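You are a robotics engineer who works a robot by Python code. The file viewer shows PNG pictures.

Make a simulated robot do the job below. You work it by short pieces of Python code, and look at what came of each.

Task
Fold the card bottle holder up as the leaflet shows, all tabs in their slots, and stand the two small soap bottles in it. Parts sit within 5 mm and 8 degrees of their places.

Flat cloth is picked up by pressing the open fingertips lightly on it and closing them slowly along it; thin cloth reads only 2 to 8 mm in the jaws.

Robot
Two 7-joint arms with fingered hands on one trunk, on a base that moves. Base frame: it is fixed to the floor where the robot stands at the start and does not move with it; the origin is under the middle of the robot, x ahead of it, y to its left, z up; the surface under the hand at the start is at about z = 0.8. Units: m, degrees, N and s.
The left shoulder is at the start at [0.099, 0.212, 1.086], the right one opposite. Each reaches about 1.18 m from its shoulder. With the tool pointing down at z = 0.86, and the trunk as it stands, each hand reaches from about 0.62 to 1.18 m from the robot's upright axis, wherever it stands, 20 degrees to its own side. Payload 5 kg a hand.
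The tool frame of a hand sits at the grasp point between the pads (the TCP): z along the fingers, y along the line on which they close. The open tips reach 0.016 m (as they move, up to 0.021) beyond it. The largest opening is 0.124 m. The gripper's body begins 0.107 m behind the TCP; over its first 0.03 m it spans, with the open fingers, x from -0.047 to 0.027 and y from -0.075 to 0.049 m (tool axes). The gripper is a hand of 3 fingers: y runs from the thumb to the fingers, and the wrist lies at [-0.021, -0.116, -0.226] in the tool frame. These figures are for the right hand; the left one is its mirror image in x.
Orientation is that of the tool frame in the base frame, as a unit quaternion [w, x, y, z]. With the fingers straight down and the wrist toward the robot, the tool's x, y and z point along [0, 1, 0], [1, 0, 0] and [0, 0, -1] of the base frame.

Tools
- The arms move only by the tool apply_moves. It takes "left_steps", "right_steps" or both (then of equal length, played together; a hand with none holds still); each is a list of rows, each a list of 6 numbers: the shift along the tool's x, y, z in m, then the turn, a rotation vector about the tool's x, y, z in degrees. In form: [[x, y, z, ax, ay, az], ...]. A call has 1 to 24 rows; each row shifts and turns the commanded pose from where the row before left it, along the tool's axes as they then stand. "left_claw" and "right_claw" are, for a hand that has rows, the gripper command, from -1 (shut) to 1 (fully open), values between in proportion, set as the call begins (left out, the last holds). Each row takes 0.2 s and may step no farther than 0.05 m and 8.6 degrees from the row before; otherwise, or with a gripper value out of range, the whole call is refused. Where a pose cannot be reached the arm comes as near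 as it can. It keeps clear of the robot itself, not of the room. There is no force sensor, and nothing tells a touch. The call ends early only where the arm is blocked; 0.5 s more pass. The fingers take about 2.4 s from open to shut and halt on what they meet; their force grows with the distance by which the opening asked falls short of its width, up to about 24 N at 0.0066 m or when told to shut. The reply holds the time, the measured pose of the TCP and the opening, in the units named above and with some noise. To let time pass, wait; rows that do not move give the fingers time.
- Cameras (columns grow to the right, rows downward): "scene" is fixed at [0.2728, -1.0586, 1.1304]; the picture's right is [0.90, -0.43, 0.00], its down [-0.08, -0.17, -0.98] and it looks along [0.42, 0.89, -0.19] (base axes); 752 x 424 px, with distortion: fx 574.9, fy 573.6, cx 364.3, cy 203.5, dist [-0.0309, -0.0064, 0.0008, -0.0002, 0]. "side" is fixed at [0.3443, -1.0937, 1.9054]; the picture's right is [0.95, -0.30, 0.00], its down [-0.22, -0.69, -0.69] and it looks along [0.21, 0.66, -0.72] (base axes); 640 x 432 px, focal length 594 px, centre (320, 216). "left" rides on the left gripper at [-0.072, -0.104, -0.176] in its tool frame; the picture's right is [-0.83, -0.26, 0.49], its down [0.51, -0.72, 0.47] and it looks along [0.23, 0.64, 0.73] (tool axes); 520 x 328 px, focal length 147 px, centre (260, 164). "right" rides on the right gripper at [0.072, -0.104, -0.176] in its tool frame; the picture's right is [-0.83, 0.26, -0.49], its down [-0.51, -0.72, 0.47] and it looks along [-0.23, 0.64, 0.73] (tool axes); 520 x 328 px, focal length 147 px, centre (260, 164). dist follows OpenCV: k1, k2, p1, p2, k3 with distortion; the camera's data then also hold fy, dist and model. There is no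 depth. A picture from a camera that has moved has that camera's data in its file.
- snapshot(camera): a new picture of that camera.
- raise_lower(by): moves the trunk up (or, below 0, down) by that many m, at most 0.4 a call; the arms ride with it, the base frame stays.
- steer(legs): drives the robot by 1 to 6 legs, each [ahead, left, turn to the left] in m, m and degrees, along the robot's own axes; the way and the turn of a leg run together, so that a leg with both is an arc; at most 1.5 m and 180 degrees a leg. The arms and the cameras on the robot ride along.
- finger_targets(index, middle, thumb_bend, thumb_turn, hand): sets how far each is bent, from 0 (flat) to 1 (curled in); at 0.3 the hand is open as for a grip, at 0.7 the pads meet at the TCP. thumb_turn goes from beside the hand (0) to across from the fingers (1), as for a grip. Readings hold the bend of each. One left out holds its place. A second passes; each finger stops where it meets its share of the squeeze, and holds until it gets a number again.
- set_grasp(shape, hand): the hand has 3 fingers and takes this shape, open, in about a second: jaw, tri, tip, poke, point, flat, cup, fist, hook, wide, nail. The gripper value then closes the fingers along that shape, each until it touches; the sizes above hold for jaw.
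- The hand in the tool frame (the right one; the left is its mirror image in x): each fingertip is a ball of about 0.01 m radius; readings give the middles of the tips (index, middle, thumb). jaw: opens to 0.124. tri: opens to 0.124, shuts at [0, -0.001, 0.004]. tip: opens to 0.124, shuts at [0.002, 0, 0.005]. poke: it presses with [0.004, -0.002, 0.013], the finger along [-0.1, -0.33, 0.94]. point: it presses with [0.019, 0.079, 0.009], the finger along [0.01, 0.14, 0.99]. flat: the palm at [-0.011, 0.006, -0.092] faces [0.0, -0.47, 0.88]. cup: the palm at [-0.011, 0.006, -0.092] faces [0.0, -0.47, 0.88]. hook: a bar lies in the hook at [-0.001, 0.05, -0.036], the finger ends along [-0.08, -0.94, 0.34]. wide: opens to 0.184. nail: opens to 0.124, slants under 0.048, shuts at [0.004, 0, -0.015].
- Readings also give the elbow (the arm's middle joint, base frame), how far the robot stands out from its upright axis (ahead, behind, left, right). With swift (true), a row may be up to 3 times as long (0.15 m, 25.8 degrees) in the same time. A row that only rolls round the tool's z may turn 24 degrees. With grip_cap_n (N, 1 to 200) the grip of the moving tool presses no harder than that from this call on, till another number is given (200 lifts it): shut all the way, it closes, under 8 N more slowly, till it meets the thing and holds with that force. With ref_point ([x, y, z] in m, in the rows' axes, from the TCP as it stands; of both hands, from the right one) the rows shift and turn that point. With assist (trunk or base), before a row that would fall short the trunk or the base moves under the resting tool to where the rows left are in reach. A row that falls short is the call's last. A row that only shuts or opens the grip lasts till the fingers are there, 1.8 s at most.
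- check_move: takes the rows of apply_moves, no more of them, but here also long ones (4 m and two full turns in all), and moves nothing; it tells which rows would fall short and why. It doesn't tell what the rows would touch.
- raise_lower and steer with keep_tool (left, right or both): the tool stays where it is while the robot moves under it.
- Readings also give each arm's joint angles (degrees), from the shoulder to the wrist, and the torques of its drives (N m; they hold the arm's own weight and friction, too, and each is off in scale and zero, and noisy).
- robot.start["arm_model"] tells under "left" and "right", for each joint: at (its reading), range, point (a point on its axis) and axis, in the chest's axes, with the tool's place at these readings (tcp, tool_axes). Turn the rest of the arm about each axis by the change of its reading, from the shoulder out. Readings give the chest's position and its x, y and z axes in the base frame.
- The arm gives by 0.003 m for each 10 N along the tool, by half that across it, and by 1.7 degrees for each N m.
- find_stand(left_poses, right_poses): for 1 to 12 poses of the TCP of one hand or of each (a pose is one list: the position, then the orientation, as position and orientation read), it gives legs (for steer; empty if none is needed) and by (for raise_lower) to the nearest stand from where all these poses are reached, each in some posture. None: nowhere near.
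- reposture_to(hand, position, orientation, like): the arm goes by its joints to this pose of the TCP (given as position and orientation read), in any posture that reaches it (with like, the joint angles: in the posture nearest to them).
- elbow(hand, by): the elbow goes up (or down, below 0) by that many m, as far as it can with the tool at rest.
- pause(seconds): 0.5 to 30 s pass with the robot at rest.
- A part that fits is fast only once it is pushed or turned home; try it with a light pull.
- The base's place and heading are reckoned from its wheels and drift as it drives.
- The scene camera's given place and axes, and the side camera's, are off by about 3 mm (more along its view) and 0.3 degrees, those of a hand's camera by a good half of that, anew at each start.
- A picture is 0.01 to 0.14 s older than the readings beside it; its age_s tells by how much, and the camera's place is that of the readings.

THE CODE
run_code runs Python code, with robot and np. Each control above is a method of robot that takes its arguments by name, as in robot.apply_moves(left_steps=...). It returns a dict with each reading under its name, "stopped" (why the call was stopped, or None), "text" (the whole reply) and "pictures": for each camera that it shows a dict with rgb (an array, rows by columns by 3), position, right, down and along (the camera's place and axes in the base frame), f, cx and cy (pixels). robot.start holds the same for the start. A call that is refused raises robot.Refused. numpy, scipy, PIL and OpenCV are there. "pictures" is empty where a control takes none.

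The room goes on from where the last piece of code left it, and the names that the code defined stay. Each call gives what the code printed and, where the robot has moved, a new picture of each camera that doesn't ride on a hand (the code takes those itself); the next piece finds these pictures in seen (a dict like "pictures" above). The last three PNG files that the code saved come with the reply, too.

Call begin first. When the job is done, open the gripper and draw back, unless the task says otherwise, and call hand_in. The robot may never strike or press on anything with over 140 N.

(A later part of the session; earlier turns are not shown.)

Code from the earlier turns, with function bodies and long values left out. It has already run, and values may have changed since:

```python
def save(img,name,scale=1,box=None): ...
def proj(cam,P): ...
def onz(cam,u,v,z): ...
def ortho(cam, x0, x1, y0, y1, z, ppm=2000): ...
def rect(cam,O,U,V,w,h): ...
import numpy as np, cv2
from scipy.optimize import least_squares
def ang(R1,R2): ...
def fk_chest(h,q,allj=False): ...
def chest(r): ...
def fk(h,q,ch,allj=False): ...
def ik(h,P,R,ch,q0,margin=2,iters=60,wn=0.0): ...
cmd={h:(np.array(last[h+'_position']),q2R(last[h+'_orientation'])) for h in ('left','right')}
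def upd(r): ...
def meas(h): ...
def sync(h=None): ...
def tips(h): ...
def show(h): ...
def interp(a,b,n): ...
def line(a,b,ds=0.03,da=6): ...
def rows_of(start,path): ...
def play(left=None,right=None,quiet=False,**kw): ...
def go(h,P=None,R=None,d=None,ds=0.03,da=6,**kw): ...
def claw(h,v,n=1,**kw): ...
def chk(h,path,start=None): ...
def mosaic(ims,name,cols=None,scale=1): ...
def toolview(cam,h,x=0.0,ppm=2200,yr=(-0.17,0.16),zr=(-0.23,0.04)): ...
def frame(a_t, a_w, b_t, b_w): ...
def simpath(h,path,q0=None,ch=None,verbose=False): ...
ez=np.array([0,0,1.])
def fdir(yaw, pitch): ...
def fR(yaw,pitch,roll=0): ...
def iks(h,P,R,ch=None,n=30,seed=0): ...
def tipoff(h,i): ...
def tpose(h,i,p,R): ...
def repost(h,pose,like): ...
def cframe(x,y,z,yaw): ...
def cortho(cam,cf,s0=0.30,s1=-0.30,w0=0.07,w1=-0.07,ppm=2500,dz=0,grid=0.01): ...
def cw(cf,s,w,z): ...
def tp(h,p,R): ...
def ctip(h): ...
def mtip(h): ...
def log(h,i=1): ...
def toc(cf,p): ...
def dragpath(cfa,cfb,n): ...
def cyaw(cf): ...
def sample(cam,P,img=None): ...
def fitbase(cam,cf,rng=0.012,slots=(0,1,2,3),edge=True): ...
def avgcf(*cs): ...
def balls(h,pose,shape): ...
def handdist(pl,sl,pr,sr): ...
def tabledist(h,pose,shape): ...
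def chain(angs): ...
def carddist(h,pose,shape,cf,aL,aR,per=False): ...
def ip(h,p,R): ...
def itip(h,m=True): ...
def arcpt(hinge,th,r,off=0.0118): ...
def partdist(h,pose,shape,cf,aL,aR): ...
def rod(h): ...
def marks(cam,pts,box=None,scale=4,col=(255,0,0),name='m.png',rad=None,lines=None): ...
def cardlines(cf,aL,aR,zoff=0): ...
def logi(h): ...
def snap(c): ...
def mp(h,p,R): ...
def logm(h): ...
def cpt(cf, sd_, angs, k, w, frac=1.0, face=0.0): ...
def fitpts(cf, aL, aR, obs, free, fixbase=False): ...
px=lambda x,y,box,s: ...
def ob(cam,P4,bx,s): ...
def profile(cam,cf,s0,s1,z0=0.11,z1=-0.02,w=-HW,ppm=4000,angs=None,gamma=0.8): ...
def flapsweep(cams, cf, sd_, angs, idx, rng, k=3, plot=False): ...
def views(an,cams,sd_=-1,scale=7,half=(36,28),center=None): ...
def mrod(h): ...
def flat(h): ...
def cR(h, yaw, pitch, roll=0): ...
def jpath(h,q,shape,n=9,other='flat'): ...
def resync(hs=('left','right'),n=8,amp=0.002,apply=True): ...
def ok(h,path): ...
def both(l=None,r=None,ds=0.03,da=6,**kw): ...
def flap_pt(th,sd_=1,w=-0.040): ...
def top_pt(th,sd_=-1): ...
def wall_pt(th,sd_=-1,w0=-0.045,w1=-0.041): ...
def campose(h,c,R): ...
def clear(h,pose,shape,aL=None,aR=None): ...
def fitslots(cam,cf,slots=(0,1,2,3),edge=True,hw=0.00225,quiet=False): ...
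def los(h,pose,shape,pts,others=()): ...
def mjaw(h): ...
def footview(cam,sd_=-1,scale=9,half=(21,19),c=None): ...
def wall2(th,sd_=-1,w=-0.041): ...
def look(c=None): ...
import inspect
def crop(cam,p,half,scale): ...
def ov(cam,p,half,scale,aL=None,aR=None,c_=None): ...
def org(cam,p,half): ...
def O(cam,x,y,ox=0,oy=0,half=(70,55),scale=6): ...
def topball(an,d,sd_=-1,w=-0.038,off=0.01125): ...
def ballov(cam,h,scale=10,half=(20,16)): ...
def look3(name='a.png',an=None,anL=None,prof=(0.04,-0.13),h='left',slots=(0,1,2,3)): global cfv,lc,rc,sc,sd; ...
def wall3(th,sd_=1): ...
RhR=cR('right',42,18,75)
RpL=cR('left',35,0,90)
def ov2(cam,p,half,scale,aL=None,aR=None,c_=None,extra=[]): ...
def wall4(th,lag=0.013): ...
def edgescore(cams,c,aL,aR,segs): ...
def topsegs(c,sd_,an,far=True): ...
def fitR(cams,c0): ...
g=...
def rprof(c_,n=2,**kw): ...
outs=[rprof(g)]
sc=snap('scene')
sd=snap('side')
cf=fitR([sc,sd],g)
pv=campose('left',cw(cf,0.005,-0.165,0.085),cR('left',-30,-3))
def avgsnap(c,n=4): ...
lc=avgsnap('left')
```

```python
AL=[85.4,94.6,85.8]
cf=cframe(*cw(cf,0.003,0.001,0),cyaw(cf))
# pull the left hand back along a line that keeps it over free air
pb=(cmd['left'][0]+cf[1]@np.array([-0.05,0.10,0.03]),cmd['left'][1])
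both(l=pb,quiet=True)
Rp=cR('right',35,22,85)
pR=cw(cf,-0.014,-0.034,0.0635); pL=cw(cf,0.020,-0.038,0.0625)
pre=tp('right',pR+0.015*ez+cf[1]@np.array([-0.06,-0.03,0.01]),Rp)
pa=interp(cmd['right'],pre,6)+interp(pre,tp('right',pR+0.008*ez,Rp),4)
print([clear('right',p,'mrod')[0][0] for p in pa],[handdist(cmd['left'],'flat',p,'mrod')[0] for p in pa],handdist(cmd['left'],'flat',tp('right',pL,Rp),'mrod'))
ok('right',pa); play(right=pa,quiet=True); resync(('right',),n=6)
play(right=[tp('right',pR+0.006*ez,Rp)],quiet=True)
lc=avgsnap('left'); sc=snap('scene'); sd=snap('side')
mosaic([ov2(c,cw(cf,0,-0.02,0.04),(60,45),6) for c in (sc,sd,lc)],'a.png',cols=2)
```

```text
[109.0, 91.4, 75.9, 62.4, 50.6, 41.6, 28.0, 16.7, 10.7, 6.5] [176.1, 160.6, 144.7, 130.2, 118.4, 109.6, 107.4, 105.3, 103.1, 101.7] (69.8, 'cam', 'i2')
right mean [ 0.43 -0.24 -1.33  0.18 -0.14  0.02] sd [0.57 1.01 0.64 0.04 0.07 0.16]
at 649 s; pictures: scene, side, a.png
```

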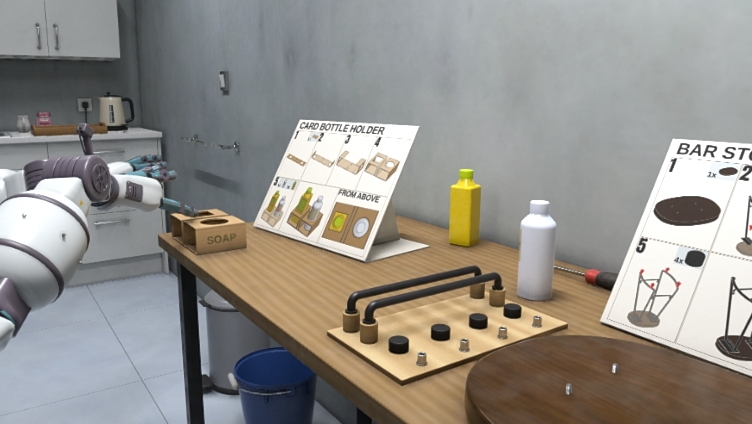

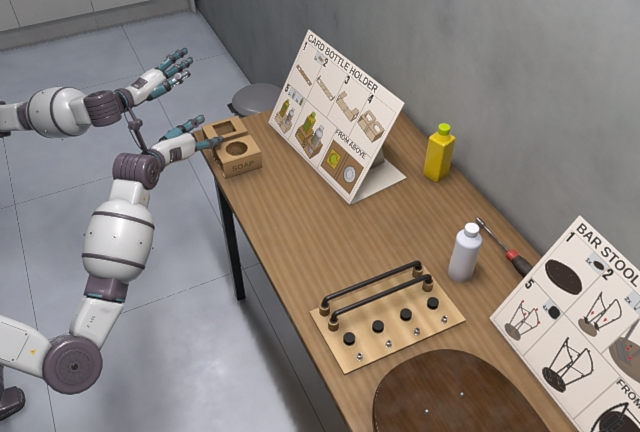

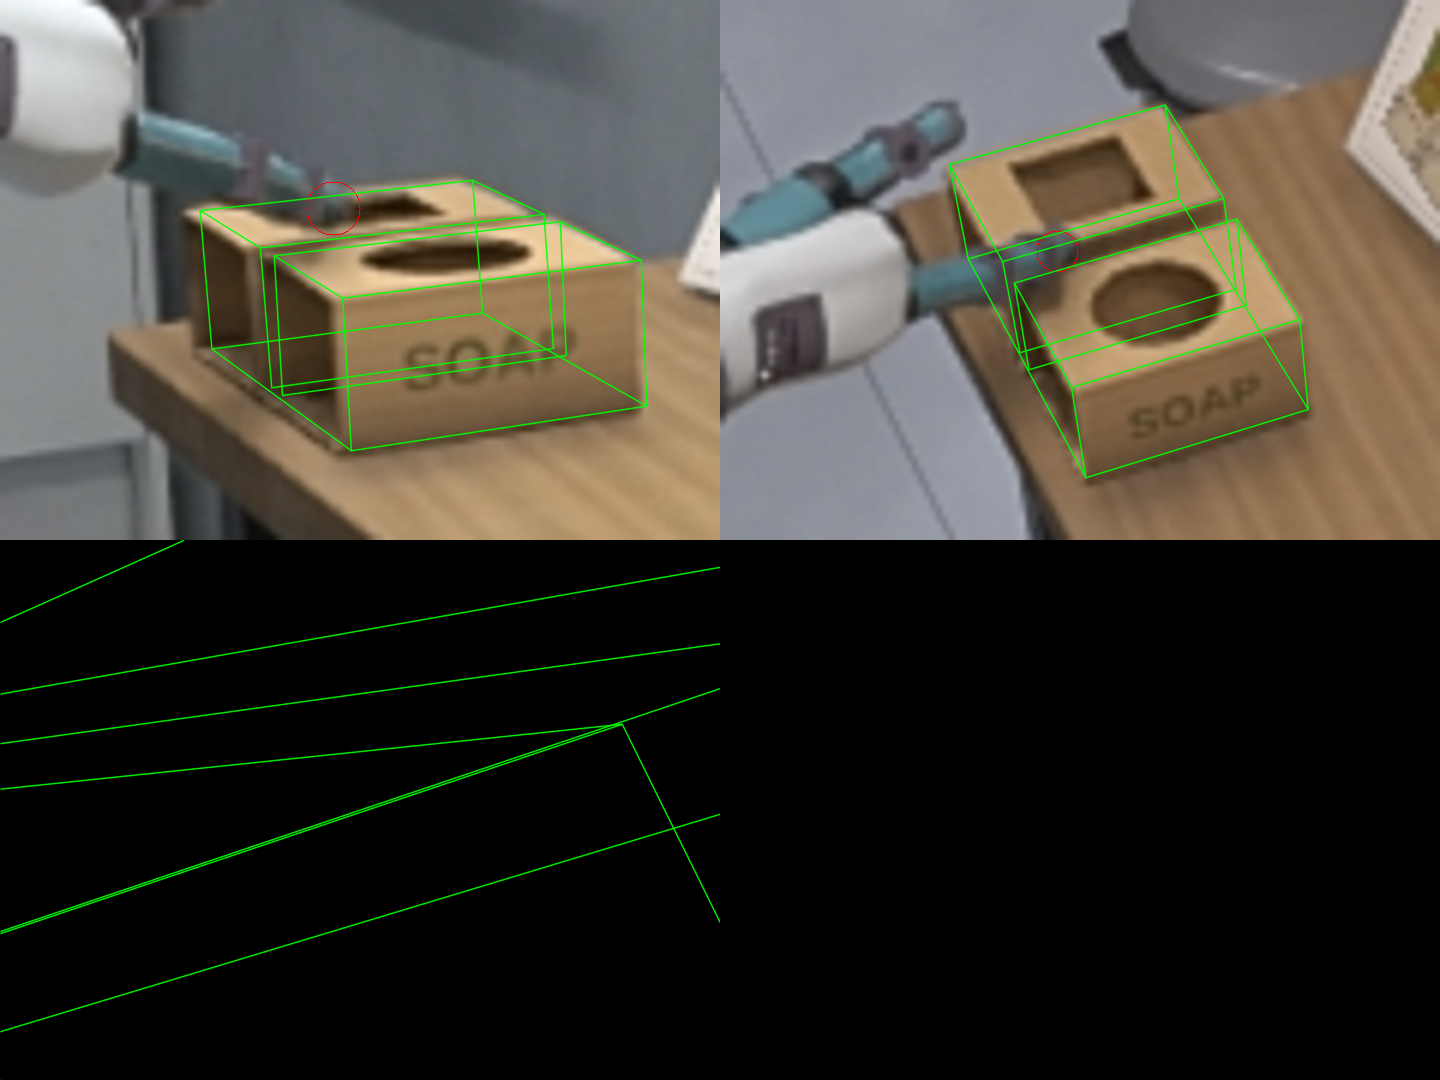

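```python
def pressat(p,depths=(0.002,-0.002,-0.006,-0.010,-0.013)):
    play(right=[tp('right',p+0.008*ez,Rp)],quiet=True)
    play(right=[tp('right',p+d*ez,Rp) for d in depths],quiet=True); logm('right')
    play(right=[tp('right',p+d*ez,Rp) for d in (-0.008,-0.003,0.003,0.010)],quiet=True)
pressat(pR)
play(right=interp(cmd['right'],tp('right',pL+0.010*ez,Rp),3),quiet=True)
pressat(pL)
play(right=interp(cmd['right'],tp('right',cw(cf,-0.06,-0.14,0.10),Rp),5),quiet=True)
flat('right')
pv=campose('right',cw(cf,0.0,-0.185,0.095),cR('right',-18,0))
print([clear('right',p,'flat') for p in interp(cmd['right'],pv,6)],[handdist(cmd['left'],'flat',p,'flat') for p in interp(cmd['right'],pv,6)])
print(chk('right',line(cmd['right'],pv))['text'])
```

```text
r cmd [-14.  -34.   50.5] meas [-14.6 -34.8  57.9] rot [-0.47 -1.22  0.1 ] fing [ 4.  -1.5 -0.1] [5.65, 0.01, 0.35, 0.28]
r cmd [ 20.  -38.   49.5] meas [ 19.1 -39.2  55.8] rot [-0.67 -1.28 -0.03] fing [ 6.3 -0.7  0.4] [5.15, 0.05, 0.1, 0.22]
[((57.9, 'R1', 'middle'), (99.6, 'middle')), ((55.9, 'R1', 'middle'), (102.6, 'middle')), ((73.7, 'R1', 'middle'), (110.0, 'middle')), ((80.9, 'R1', 'index'), (116.8, 'middle')), ((68.7, 'R2', 'th2'), (118.1, 'th1')), ((26.8, 'R2', 'th1'), (80.6, 'th1'))] [(161.5, 'cam', 'th1'), (165.8, 'cam', 'th1'), (149.0, 'j6', 'cam'), (106.1, 'cam', 'cam'), (69.9, 'cam', 'cam'), (44.0, 'cam', 'cam')]
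every row is in reach
right fingertips at the last pose, as now bent (base frame): [[0.567, 0.098, 0.927], [0.575, 0.065, 0.932], [0.519, 0.142, 0.919]]
every row is in reach
right fingertips at the last pose, as now bent (base frame): [[0.567, 0.098, 0.927], [0.575, 0.065, 0.932], [0.519, 0.142, 0.919]]
at 659 s; pictures: scene, side
```

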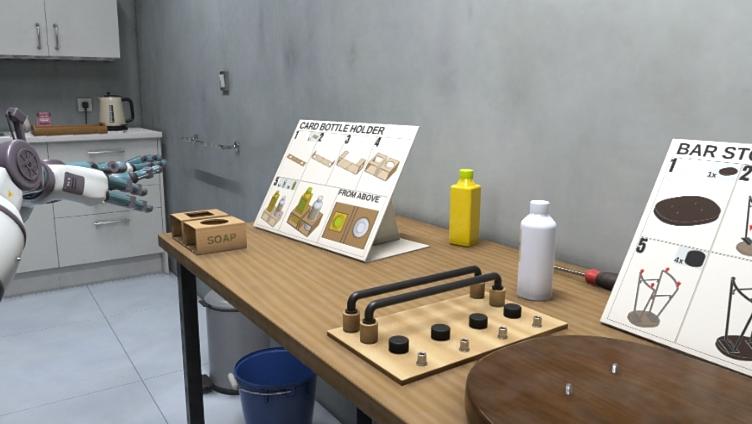

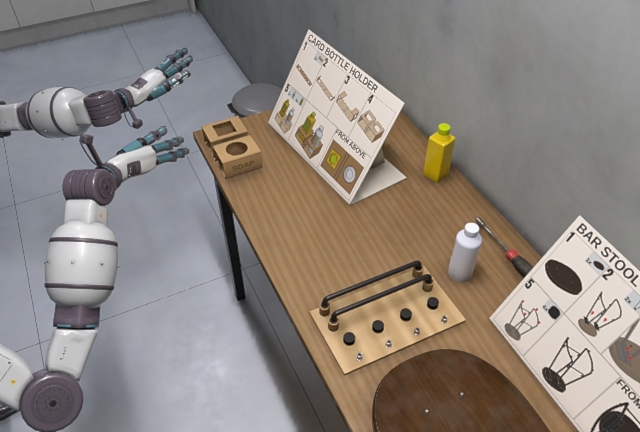

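```python
both(l=(cmd['left'][0]+cf[1]@np.array([-0.02,0.10,0.03]),cmd['left'][1]),quiet=True)
both(r=pv,quiet=True)
rc=avgsnap('right')
save(profile(rc,cf,0.11,-0.11,z0=0.08,z1=-0.02,ppm=8000,gamma=0.6,angs={1:[90,90,90],-1:[90,90,90]}),'a.png')
save(rc,'b.png',2.5)
```

```text
at 665 s; pictures: scene, side, a.png, b.png
```

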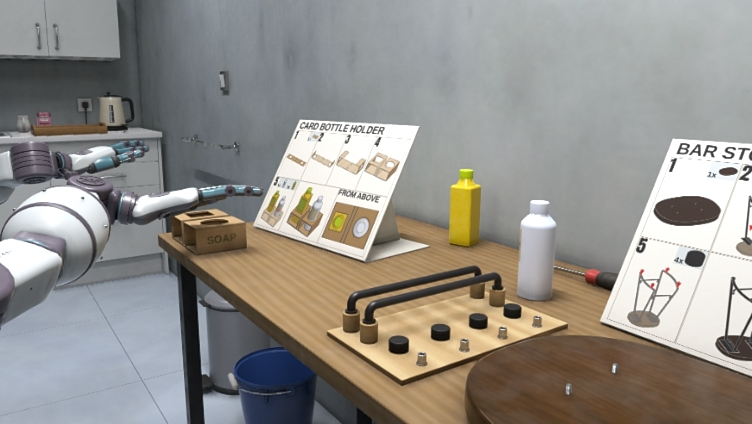

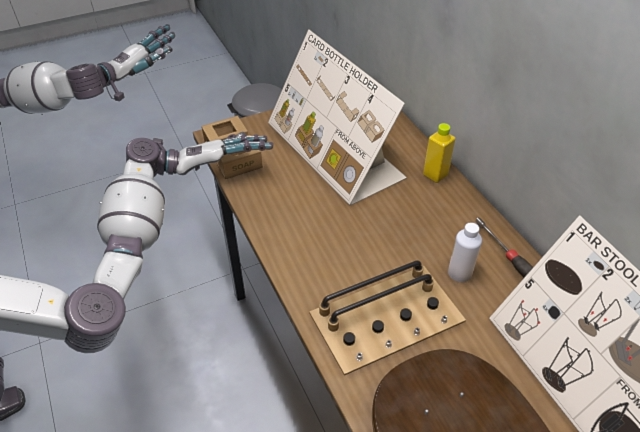

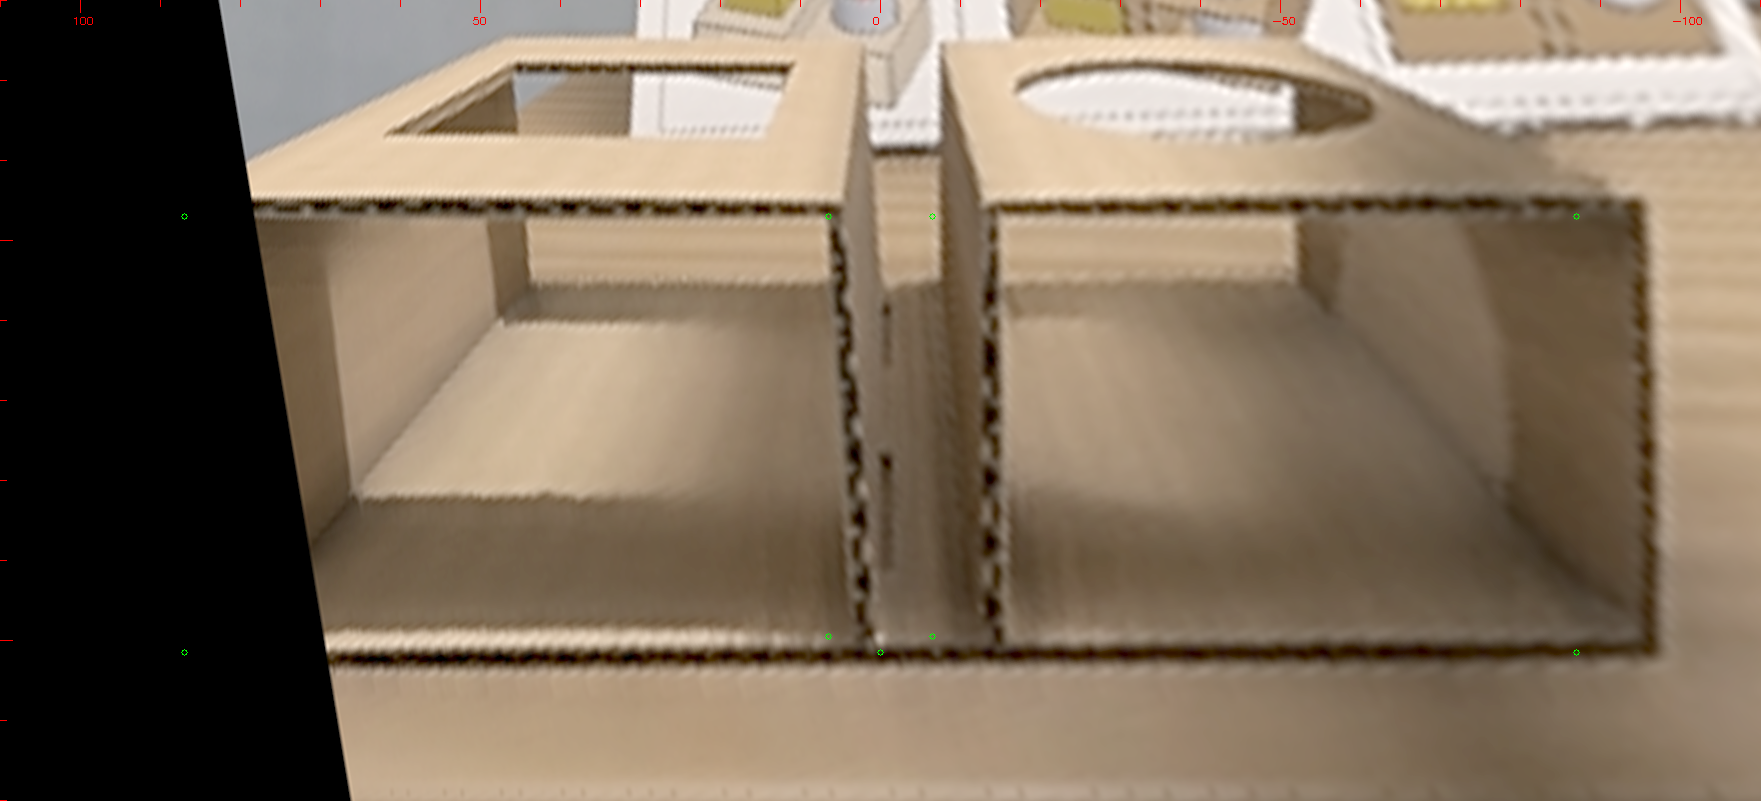

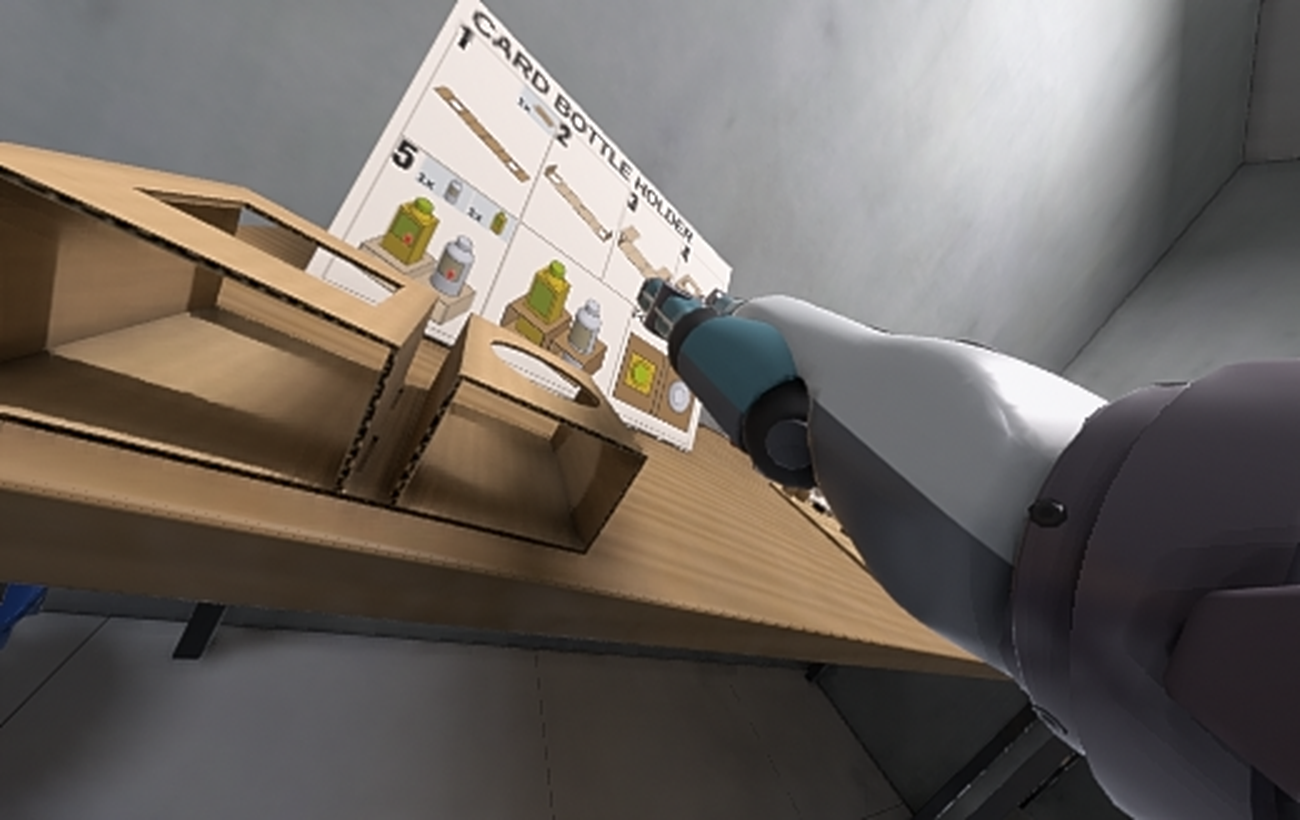

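```python
AL=[86.2,93.8,86.5]
both(r=(cmd['right'][0]+cf[1]@np.array([-0.06,-0.06,0.08]),cmd['right'][1]),quiet=True)
sc=avgsnap('scene'); sd=avgsnap('side'); rc=avgsnap('right')
Y0=np.array([1.01,-0.02,0.88]); W0=np.array([0.92,-0.36,0.88])
mosaic([crop(sc,Y0,(40,55),6),crop(sd,Y0,(40,55),6),crop(sc,W0,(40,55),6),crop(sd,W0,(40,55),6)],'a.png',cols=4)
print([org(c,p,(40,55)) for p in (Y0,W0) for c in (sc,sd)])
LB0=np.array([0.628,0.33,0.8]); LB1=np.array([0.748,-0.073,0.8]); LT0=np.array([0.77,0.365,1.067])
save(rect(rc,LT0,LB1-LB0,LB0-LT0,1260,910),'b.png')
save(rect(sc,LT0,LB1-LB0,LB0-LT0,1260,910),'c.png')
```

```text
[array([421, 152]), array([396,  95]), array([496, 193]), array([424, 195])]
at 666 s; pictures: scene, side, a.png, b.png, c.png
```

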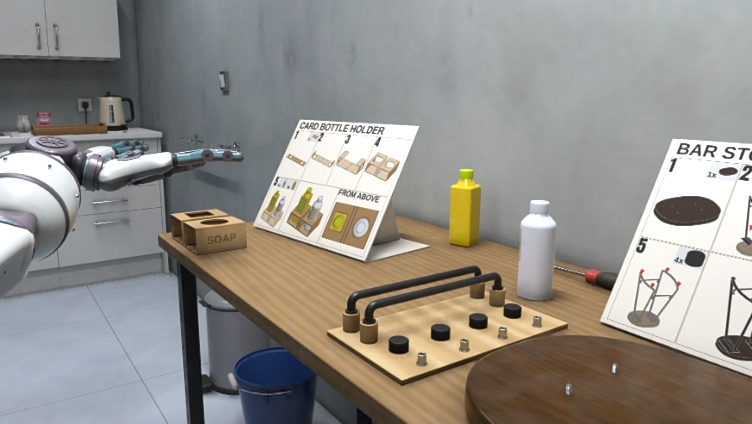

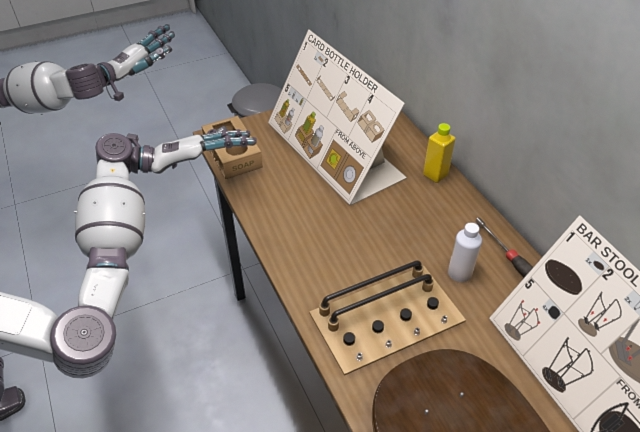

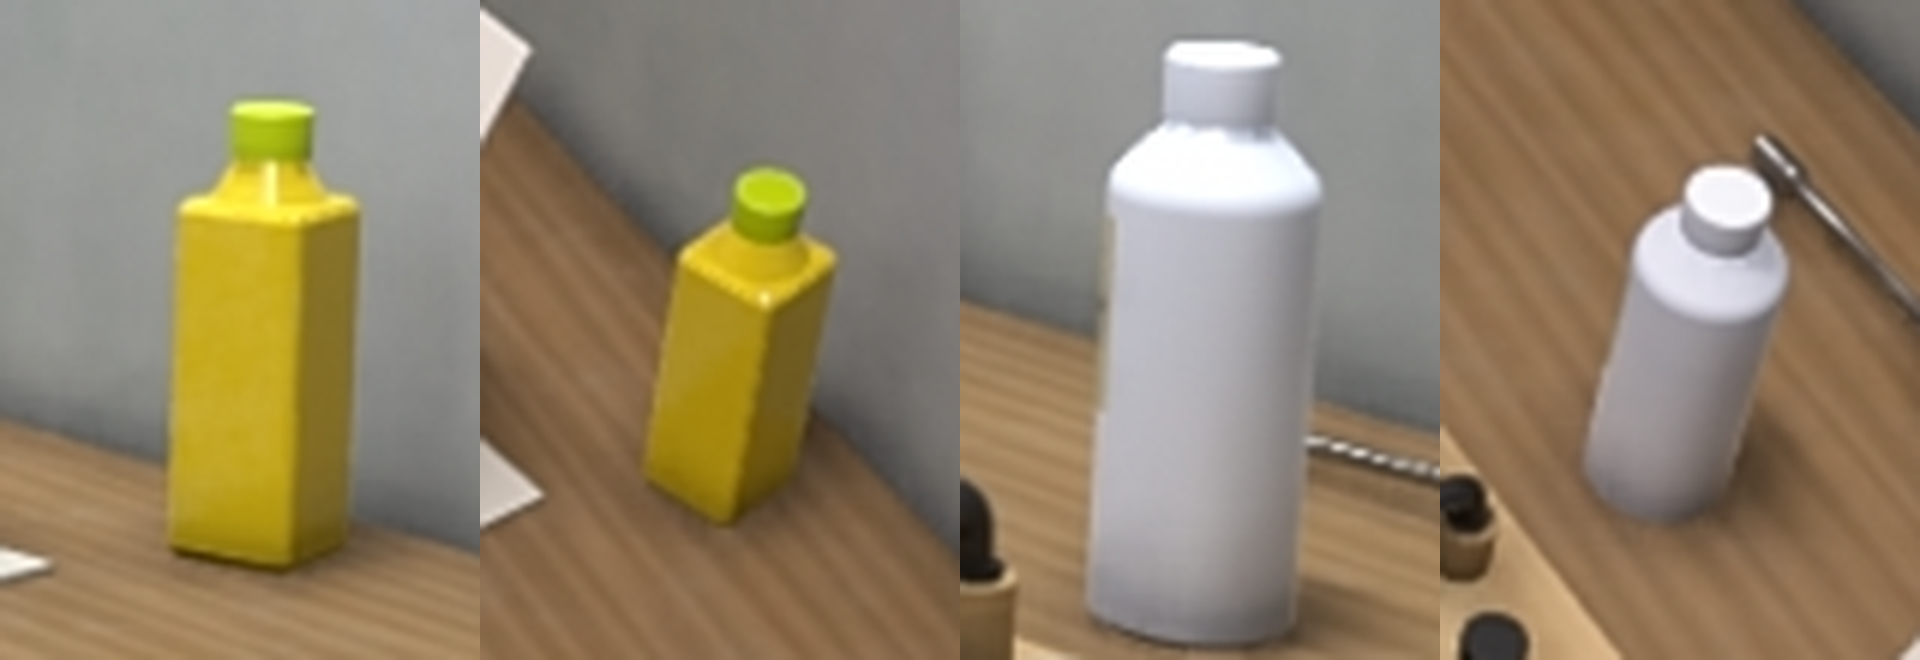

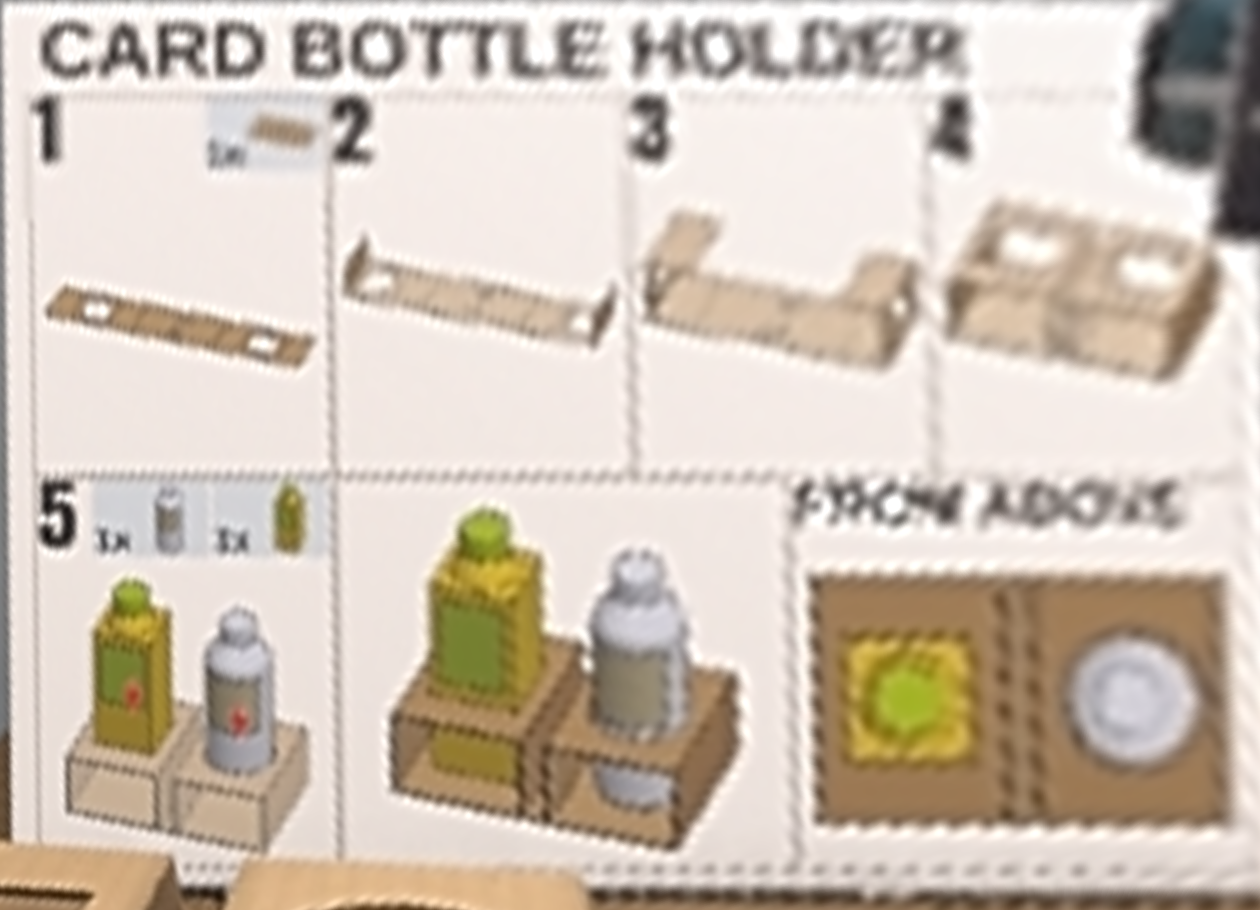

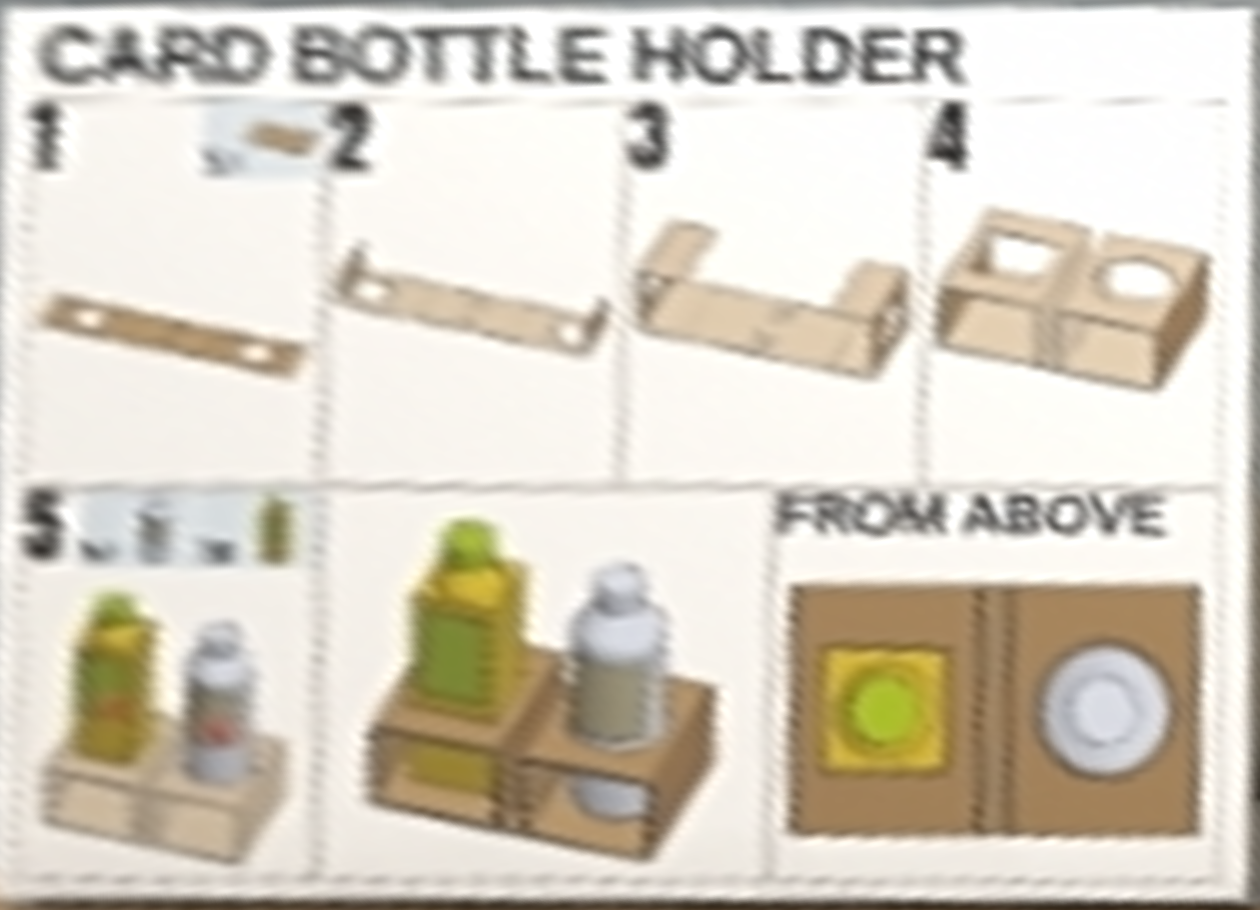

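```python
def px(o,x,y,ox): return np.array(o)+np.array([x-ox,y])/6
oy_sc,oy_sd,ow_sc,ow_sd=(421,152),(396,95),(496,193),(424,195)
Yobs=[(sc,px(oy_sc,*p,0),k) for p,k in (((170,552),(0,0)),((290,572),(1,0)),((350,545),(2,0)),((180,205),(0,1)),((303,218),(1,1)),((360,203),(2,1)),((273,108),(-1,2)))]
Yobs+=[(sd,px(oy_sd,*p,480),k) for p,k in (((645,480),(0,0)),((728,527),(1,0)),((797,470),(2,0)),((680,258),(0,1)),((766,303),(1,1)),((837,258),(2,1)),((770,190),(-1,2)))]
def ypt(x,k):
    c=np.array([x[0],x[1],0.8+[0,x[5],x[6]][k[1]]])
    if k[0]<0: return c
    a=np.radians(x[2]); u=np.array([np.cos(a),np.sin(a),0]); v=np.array([-np.sin(a),np.cos(a),0])
    return c+[(-1,1),(-1,-1),(1,-1)][k[0]][0]*u*x[3]/2+[(-1,1),(-1,-1),(1,-1)][k[0]][1]*v*x[4]/2
o=least_squares(lambda x:np.concatenate([proj(c,ypt(x,k))[0]-p for c,p,k in Yobs]),[1.01,-0.02,10,0.05,0.05,0.13,0.17])
print('yellow',np.round(o.x,4),np.round(o.fun,1)); YB=o.x
def tri2(c1,p1,c2,p2):
    o=least_squares(lambda x:np.r_[proj(c1,x)[0]-p1,proj(c2,x)[0]-p2],[0.9,-0.3,0.9]); return o.x,np.round(o.fun,2)
print('ycap',tri2(sc,px(oy_sc,273,108,0),sd,px(oy_sd,770,190,480)))
wc,_=tri2(sc,px(ow_sc,1223,55,960),sd,px(ow_sd,1728,197,1440)); print('wcap',wc,_)
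def cyl(c,r,z0,z1): 
    t=np.linspace(0,2*np.pi,40); return [np.c_[c[0]+r*np.cos(t),c[1]+r*np.sin(t),np.full(40,z)] for z in (z0,z1)]
def ovl(cam,p,half,scale,lines):
    c=proj(cam,p)[0].astype(int)
    return marks(cam,None,(c[0]-half[0],c[1]-half[1],c[0]+half[0],c[1]+half[1]),scale,name=None,lines=lines)
def boxl(c,yaw,a,z0,z1):
    t=np.radians(yaw+45+90*np.arange(5)); r=a/np.sqrt(2)
    A=[np.c_[c[0]+r*np.cos(t),c[1]+r*np.sin(t),np.full(5,z)] for z in (z0,z1)]
    return A+[np.array([A[0][i],A[1][i]]) for i in range(4)]
wl=cyl(wc,0.027,0.8,0.915)+cyl(wc,0.015,wc[2]-0.018,wc[2]); yl=boxl(YB,YB[2],0.049,0.8,0.8+YB[5])+cyl(YB,0.016,0.8+YB[6]-0.018,0.8+YB[6])
mosaic([ovl(sc,Y0,(40,55),6,yl),ovl(sd,Y0,(40,55),6,yl),ovl(sc,W0,(40,55),6,wl),ovl(sd,W0,(40,55),6,wl)],'a.png',cols=4)
```

```text
yellow [ 1.0153 -0.0294 28.2543  0.0502  0.0481  0.1298  0.1653] [ 0.5 -0.1  0.2 -0.1  0.1 -0.3  0.5  0.4  0.1  0.3  0.6 -0.1  0.6  0.2 -0.9 -0.4 -0.6  0.1 -1.2  0.7 -0.5 -0.4  0.3  0.4 -0.1 -1.  -0.1 -0.3]
ycap (array([ 1.014 , -0.0302,  0.9658]), array([ 0.38,  0.05, -0.42, -0.14]))
wcap [ 0.922  -0.3609  0.9573] [ 0.28  0.04 -0.35 -0.15]
at 666 s; pictures: a.png
```

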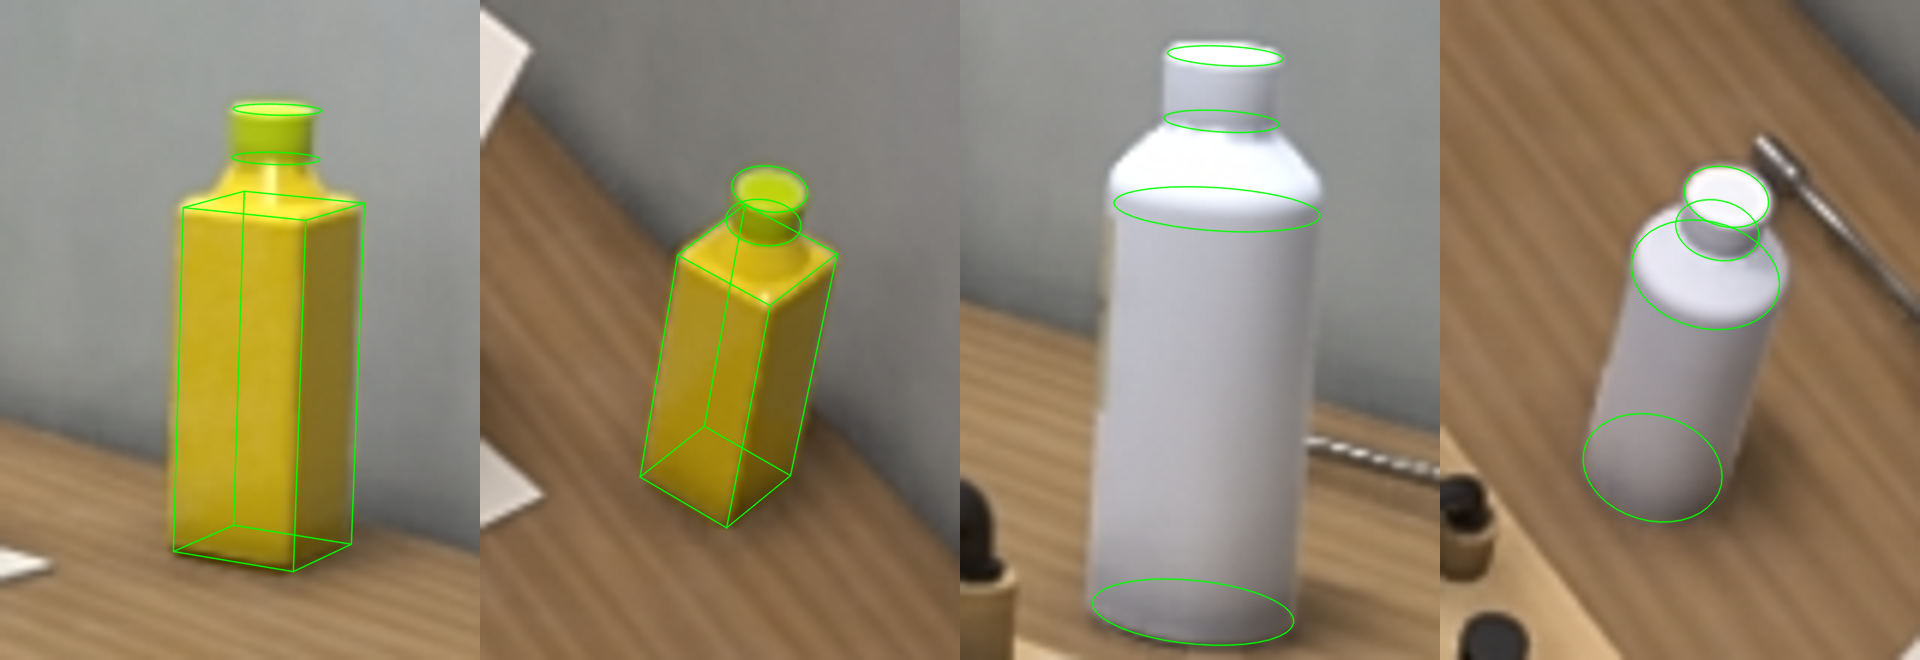

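```python
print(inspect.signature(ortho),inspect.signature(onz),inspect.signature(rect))
def topview(cam,z,x0=0.35,x1=1.25,y0=0.5,y1=-0.7,ppm=1200):
    im=rect(cam,np.array([x1,y0,z]),np.array([0,y1-y0,0]),np.array([x0-x1,0,0]),int((y0-y1)*ppm),int((x1-x0)*ppm)).copy()
    for x in np.arange(np.ceil(x0*10)/10,x1,0.1):
        v=int((x1-x)*ppm); cv2.line(im,(0,v),(im.shape[1],v),(255,0,0),1); cv2.putText(im,'%.1f'%x,(2,v-2),0,0.45,(255,0,0))
    for y in np.arange(np.ceil(y1*10)/10,y0,0.1):
        u=int((y0-y)*ppm); cv2.line(im,(u,0),(u,im.shape[0]),(255,0,0),1); cv2.putText(im,'%.1f'%y,(u+2,12),0,0.45,(255,0,0))
    return im
save(topview(sd,0.8),'a.png')
save(topview(sd,0.0,x0=0.3,x1=1.3,y0=3.2,y1=0.6,ppm=500),'b.png')
save(sd,'c.png',2.5)
```

```text
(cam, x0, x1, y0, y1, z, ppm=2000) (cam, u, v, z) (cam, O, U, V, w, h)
at 666 s; pictures: a.png, b.png, c.png
```

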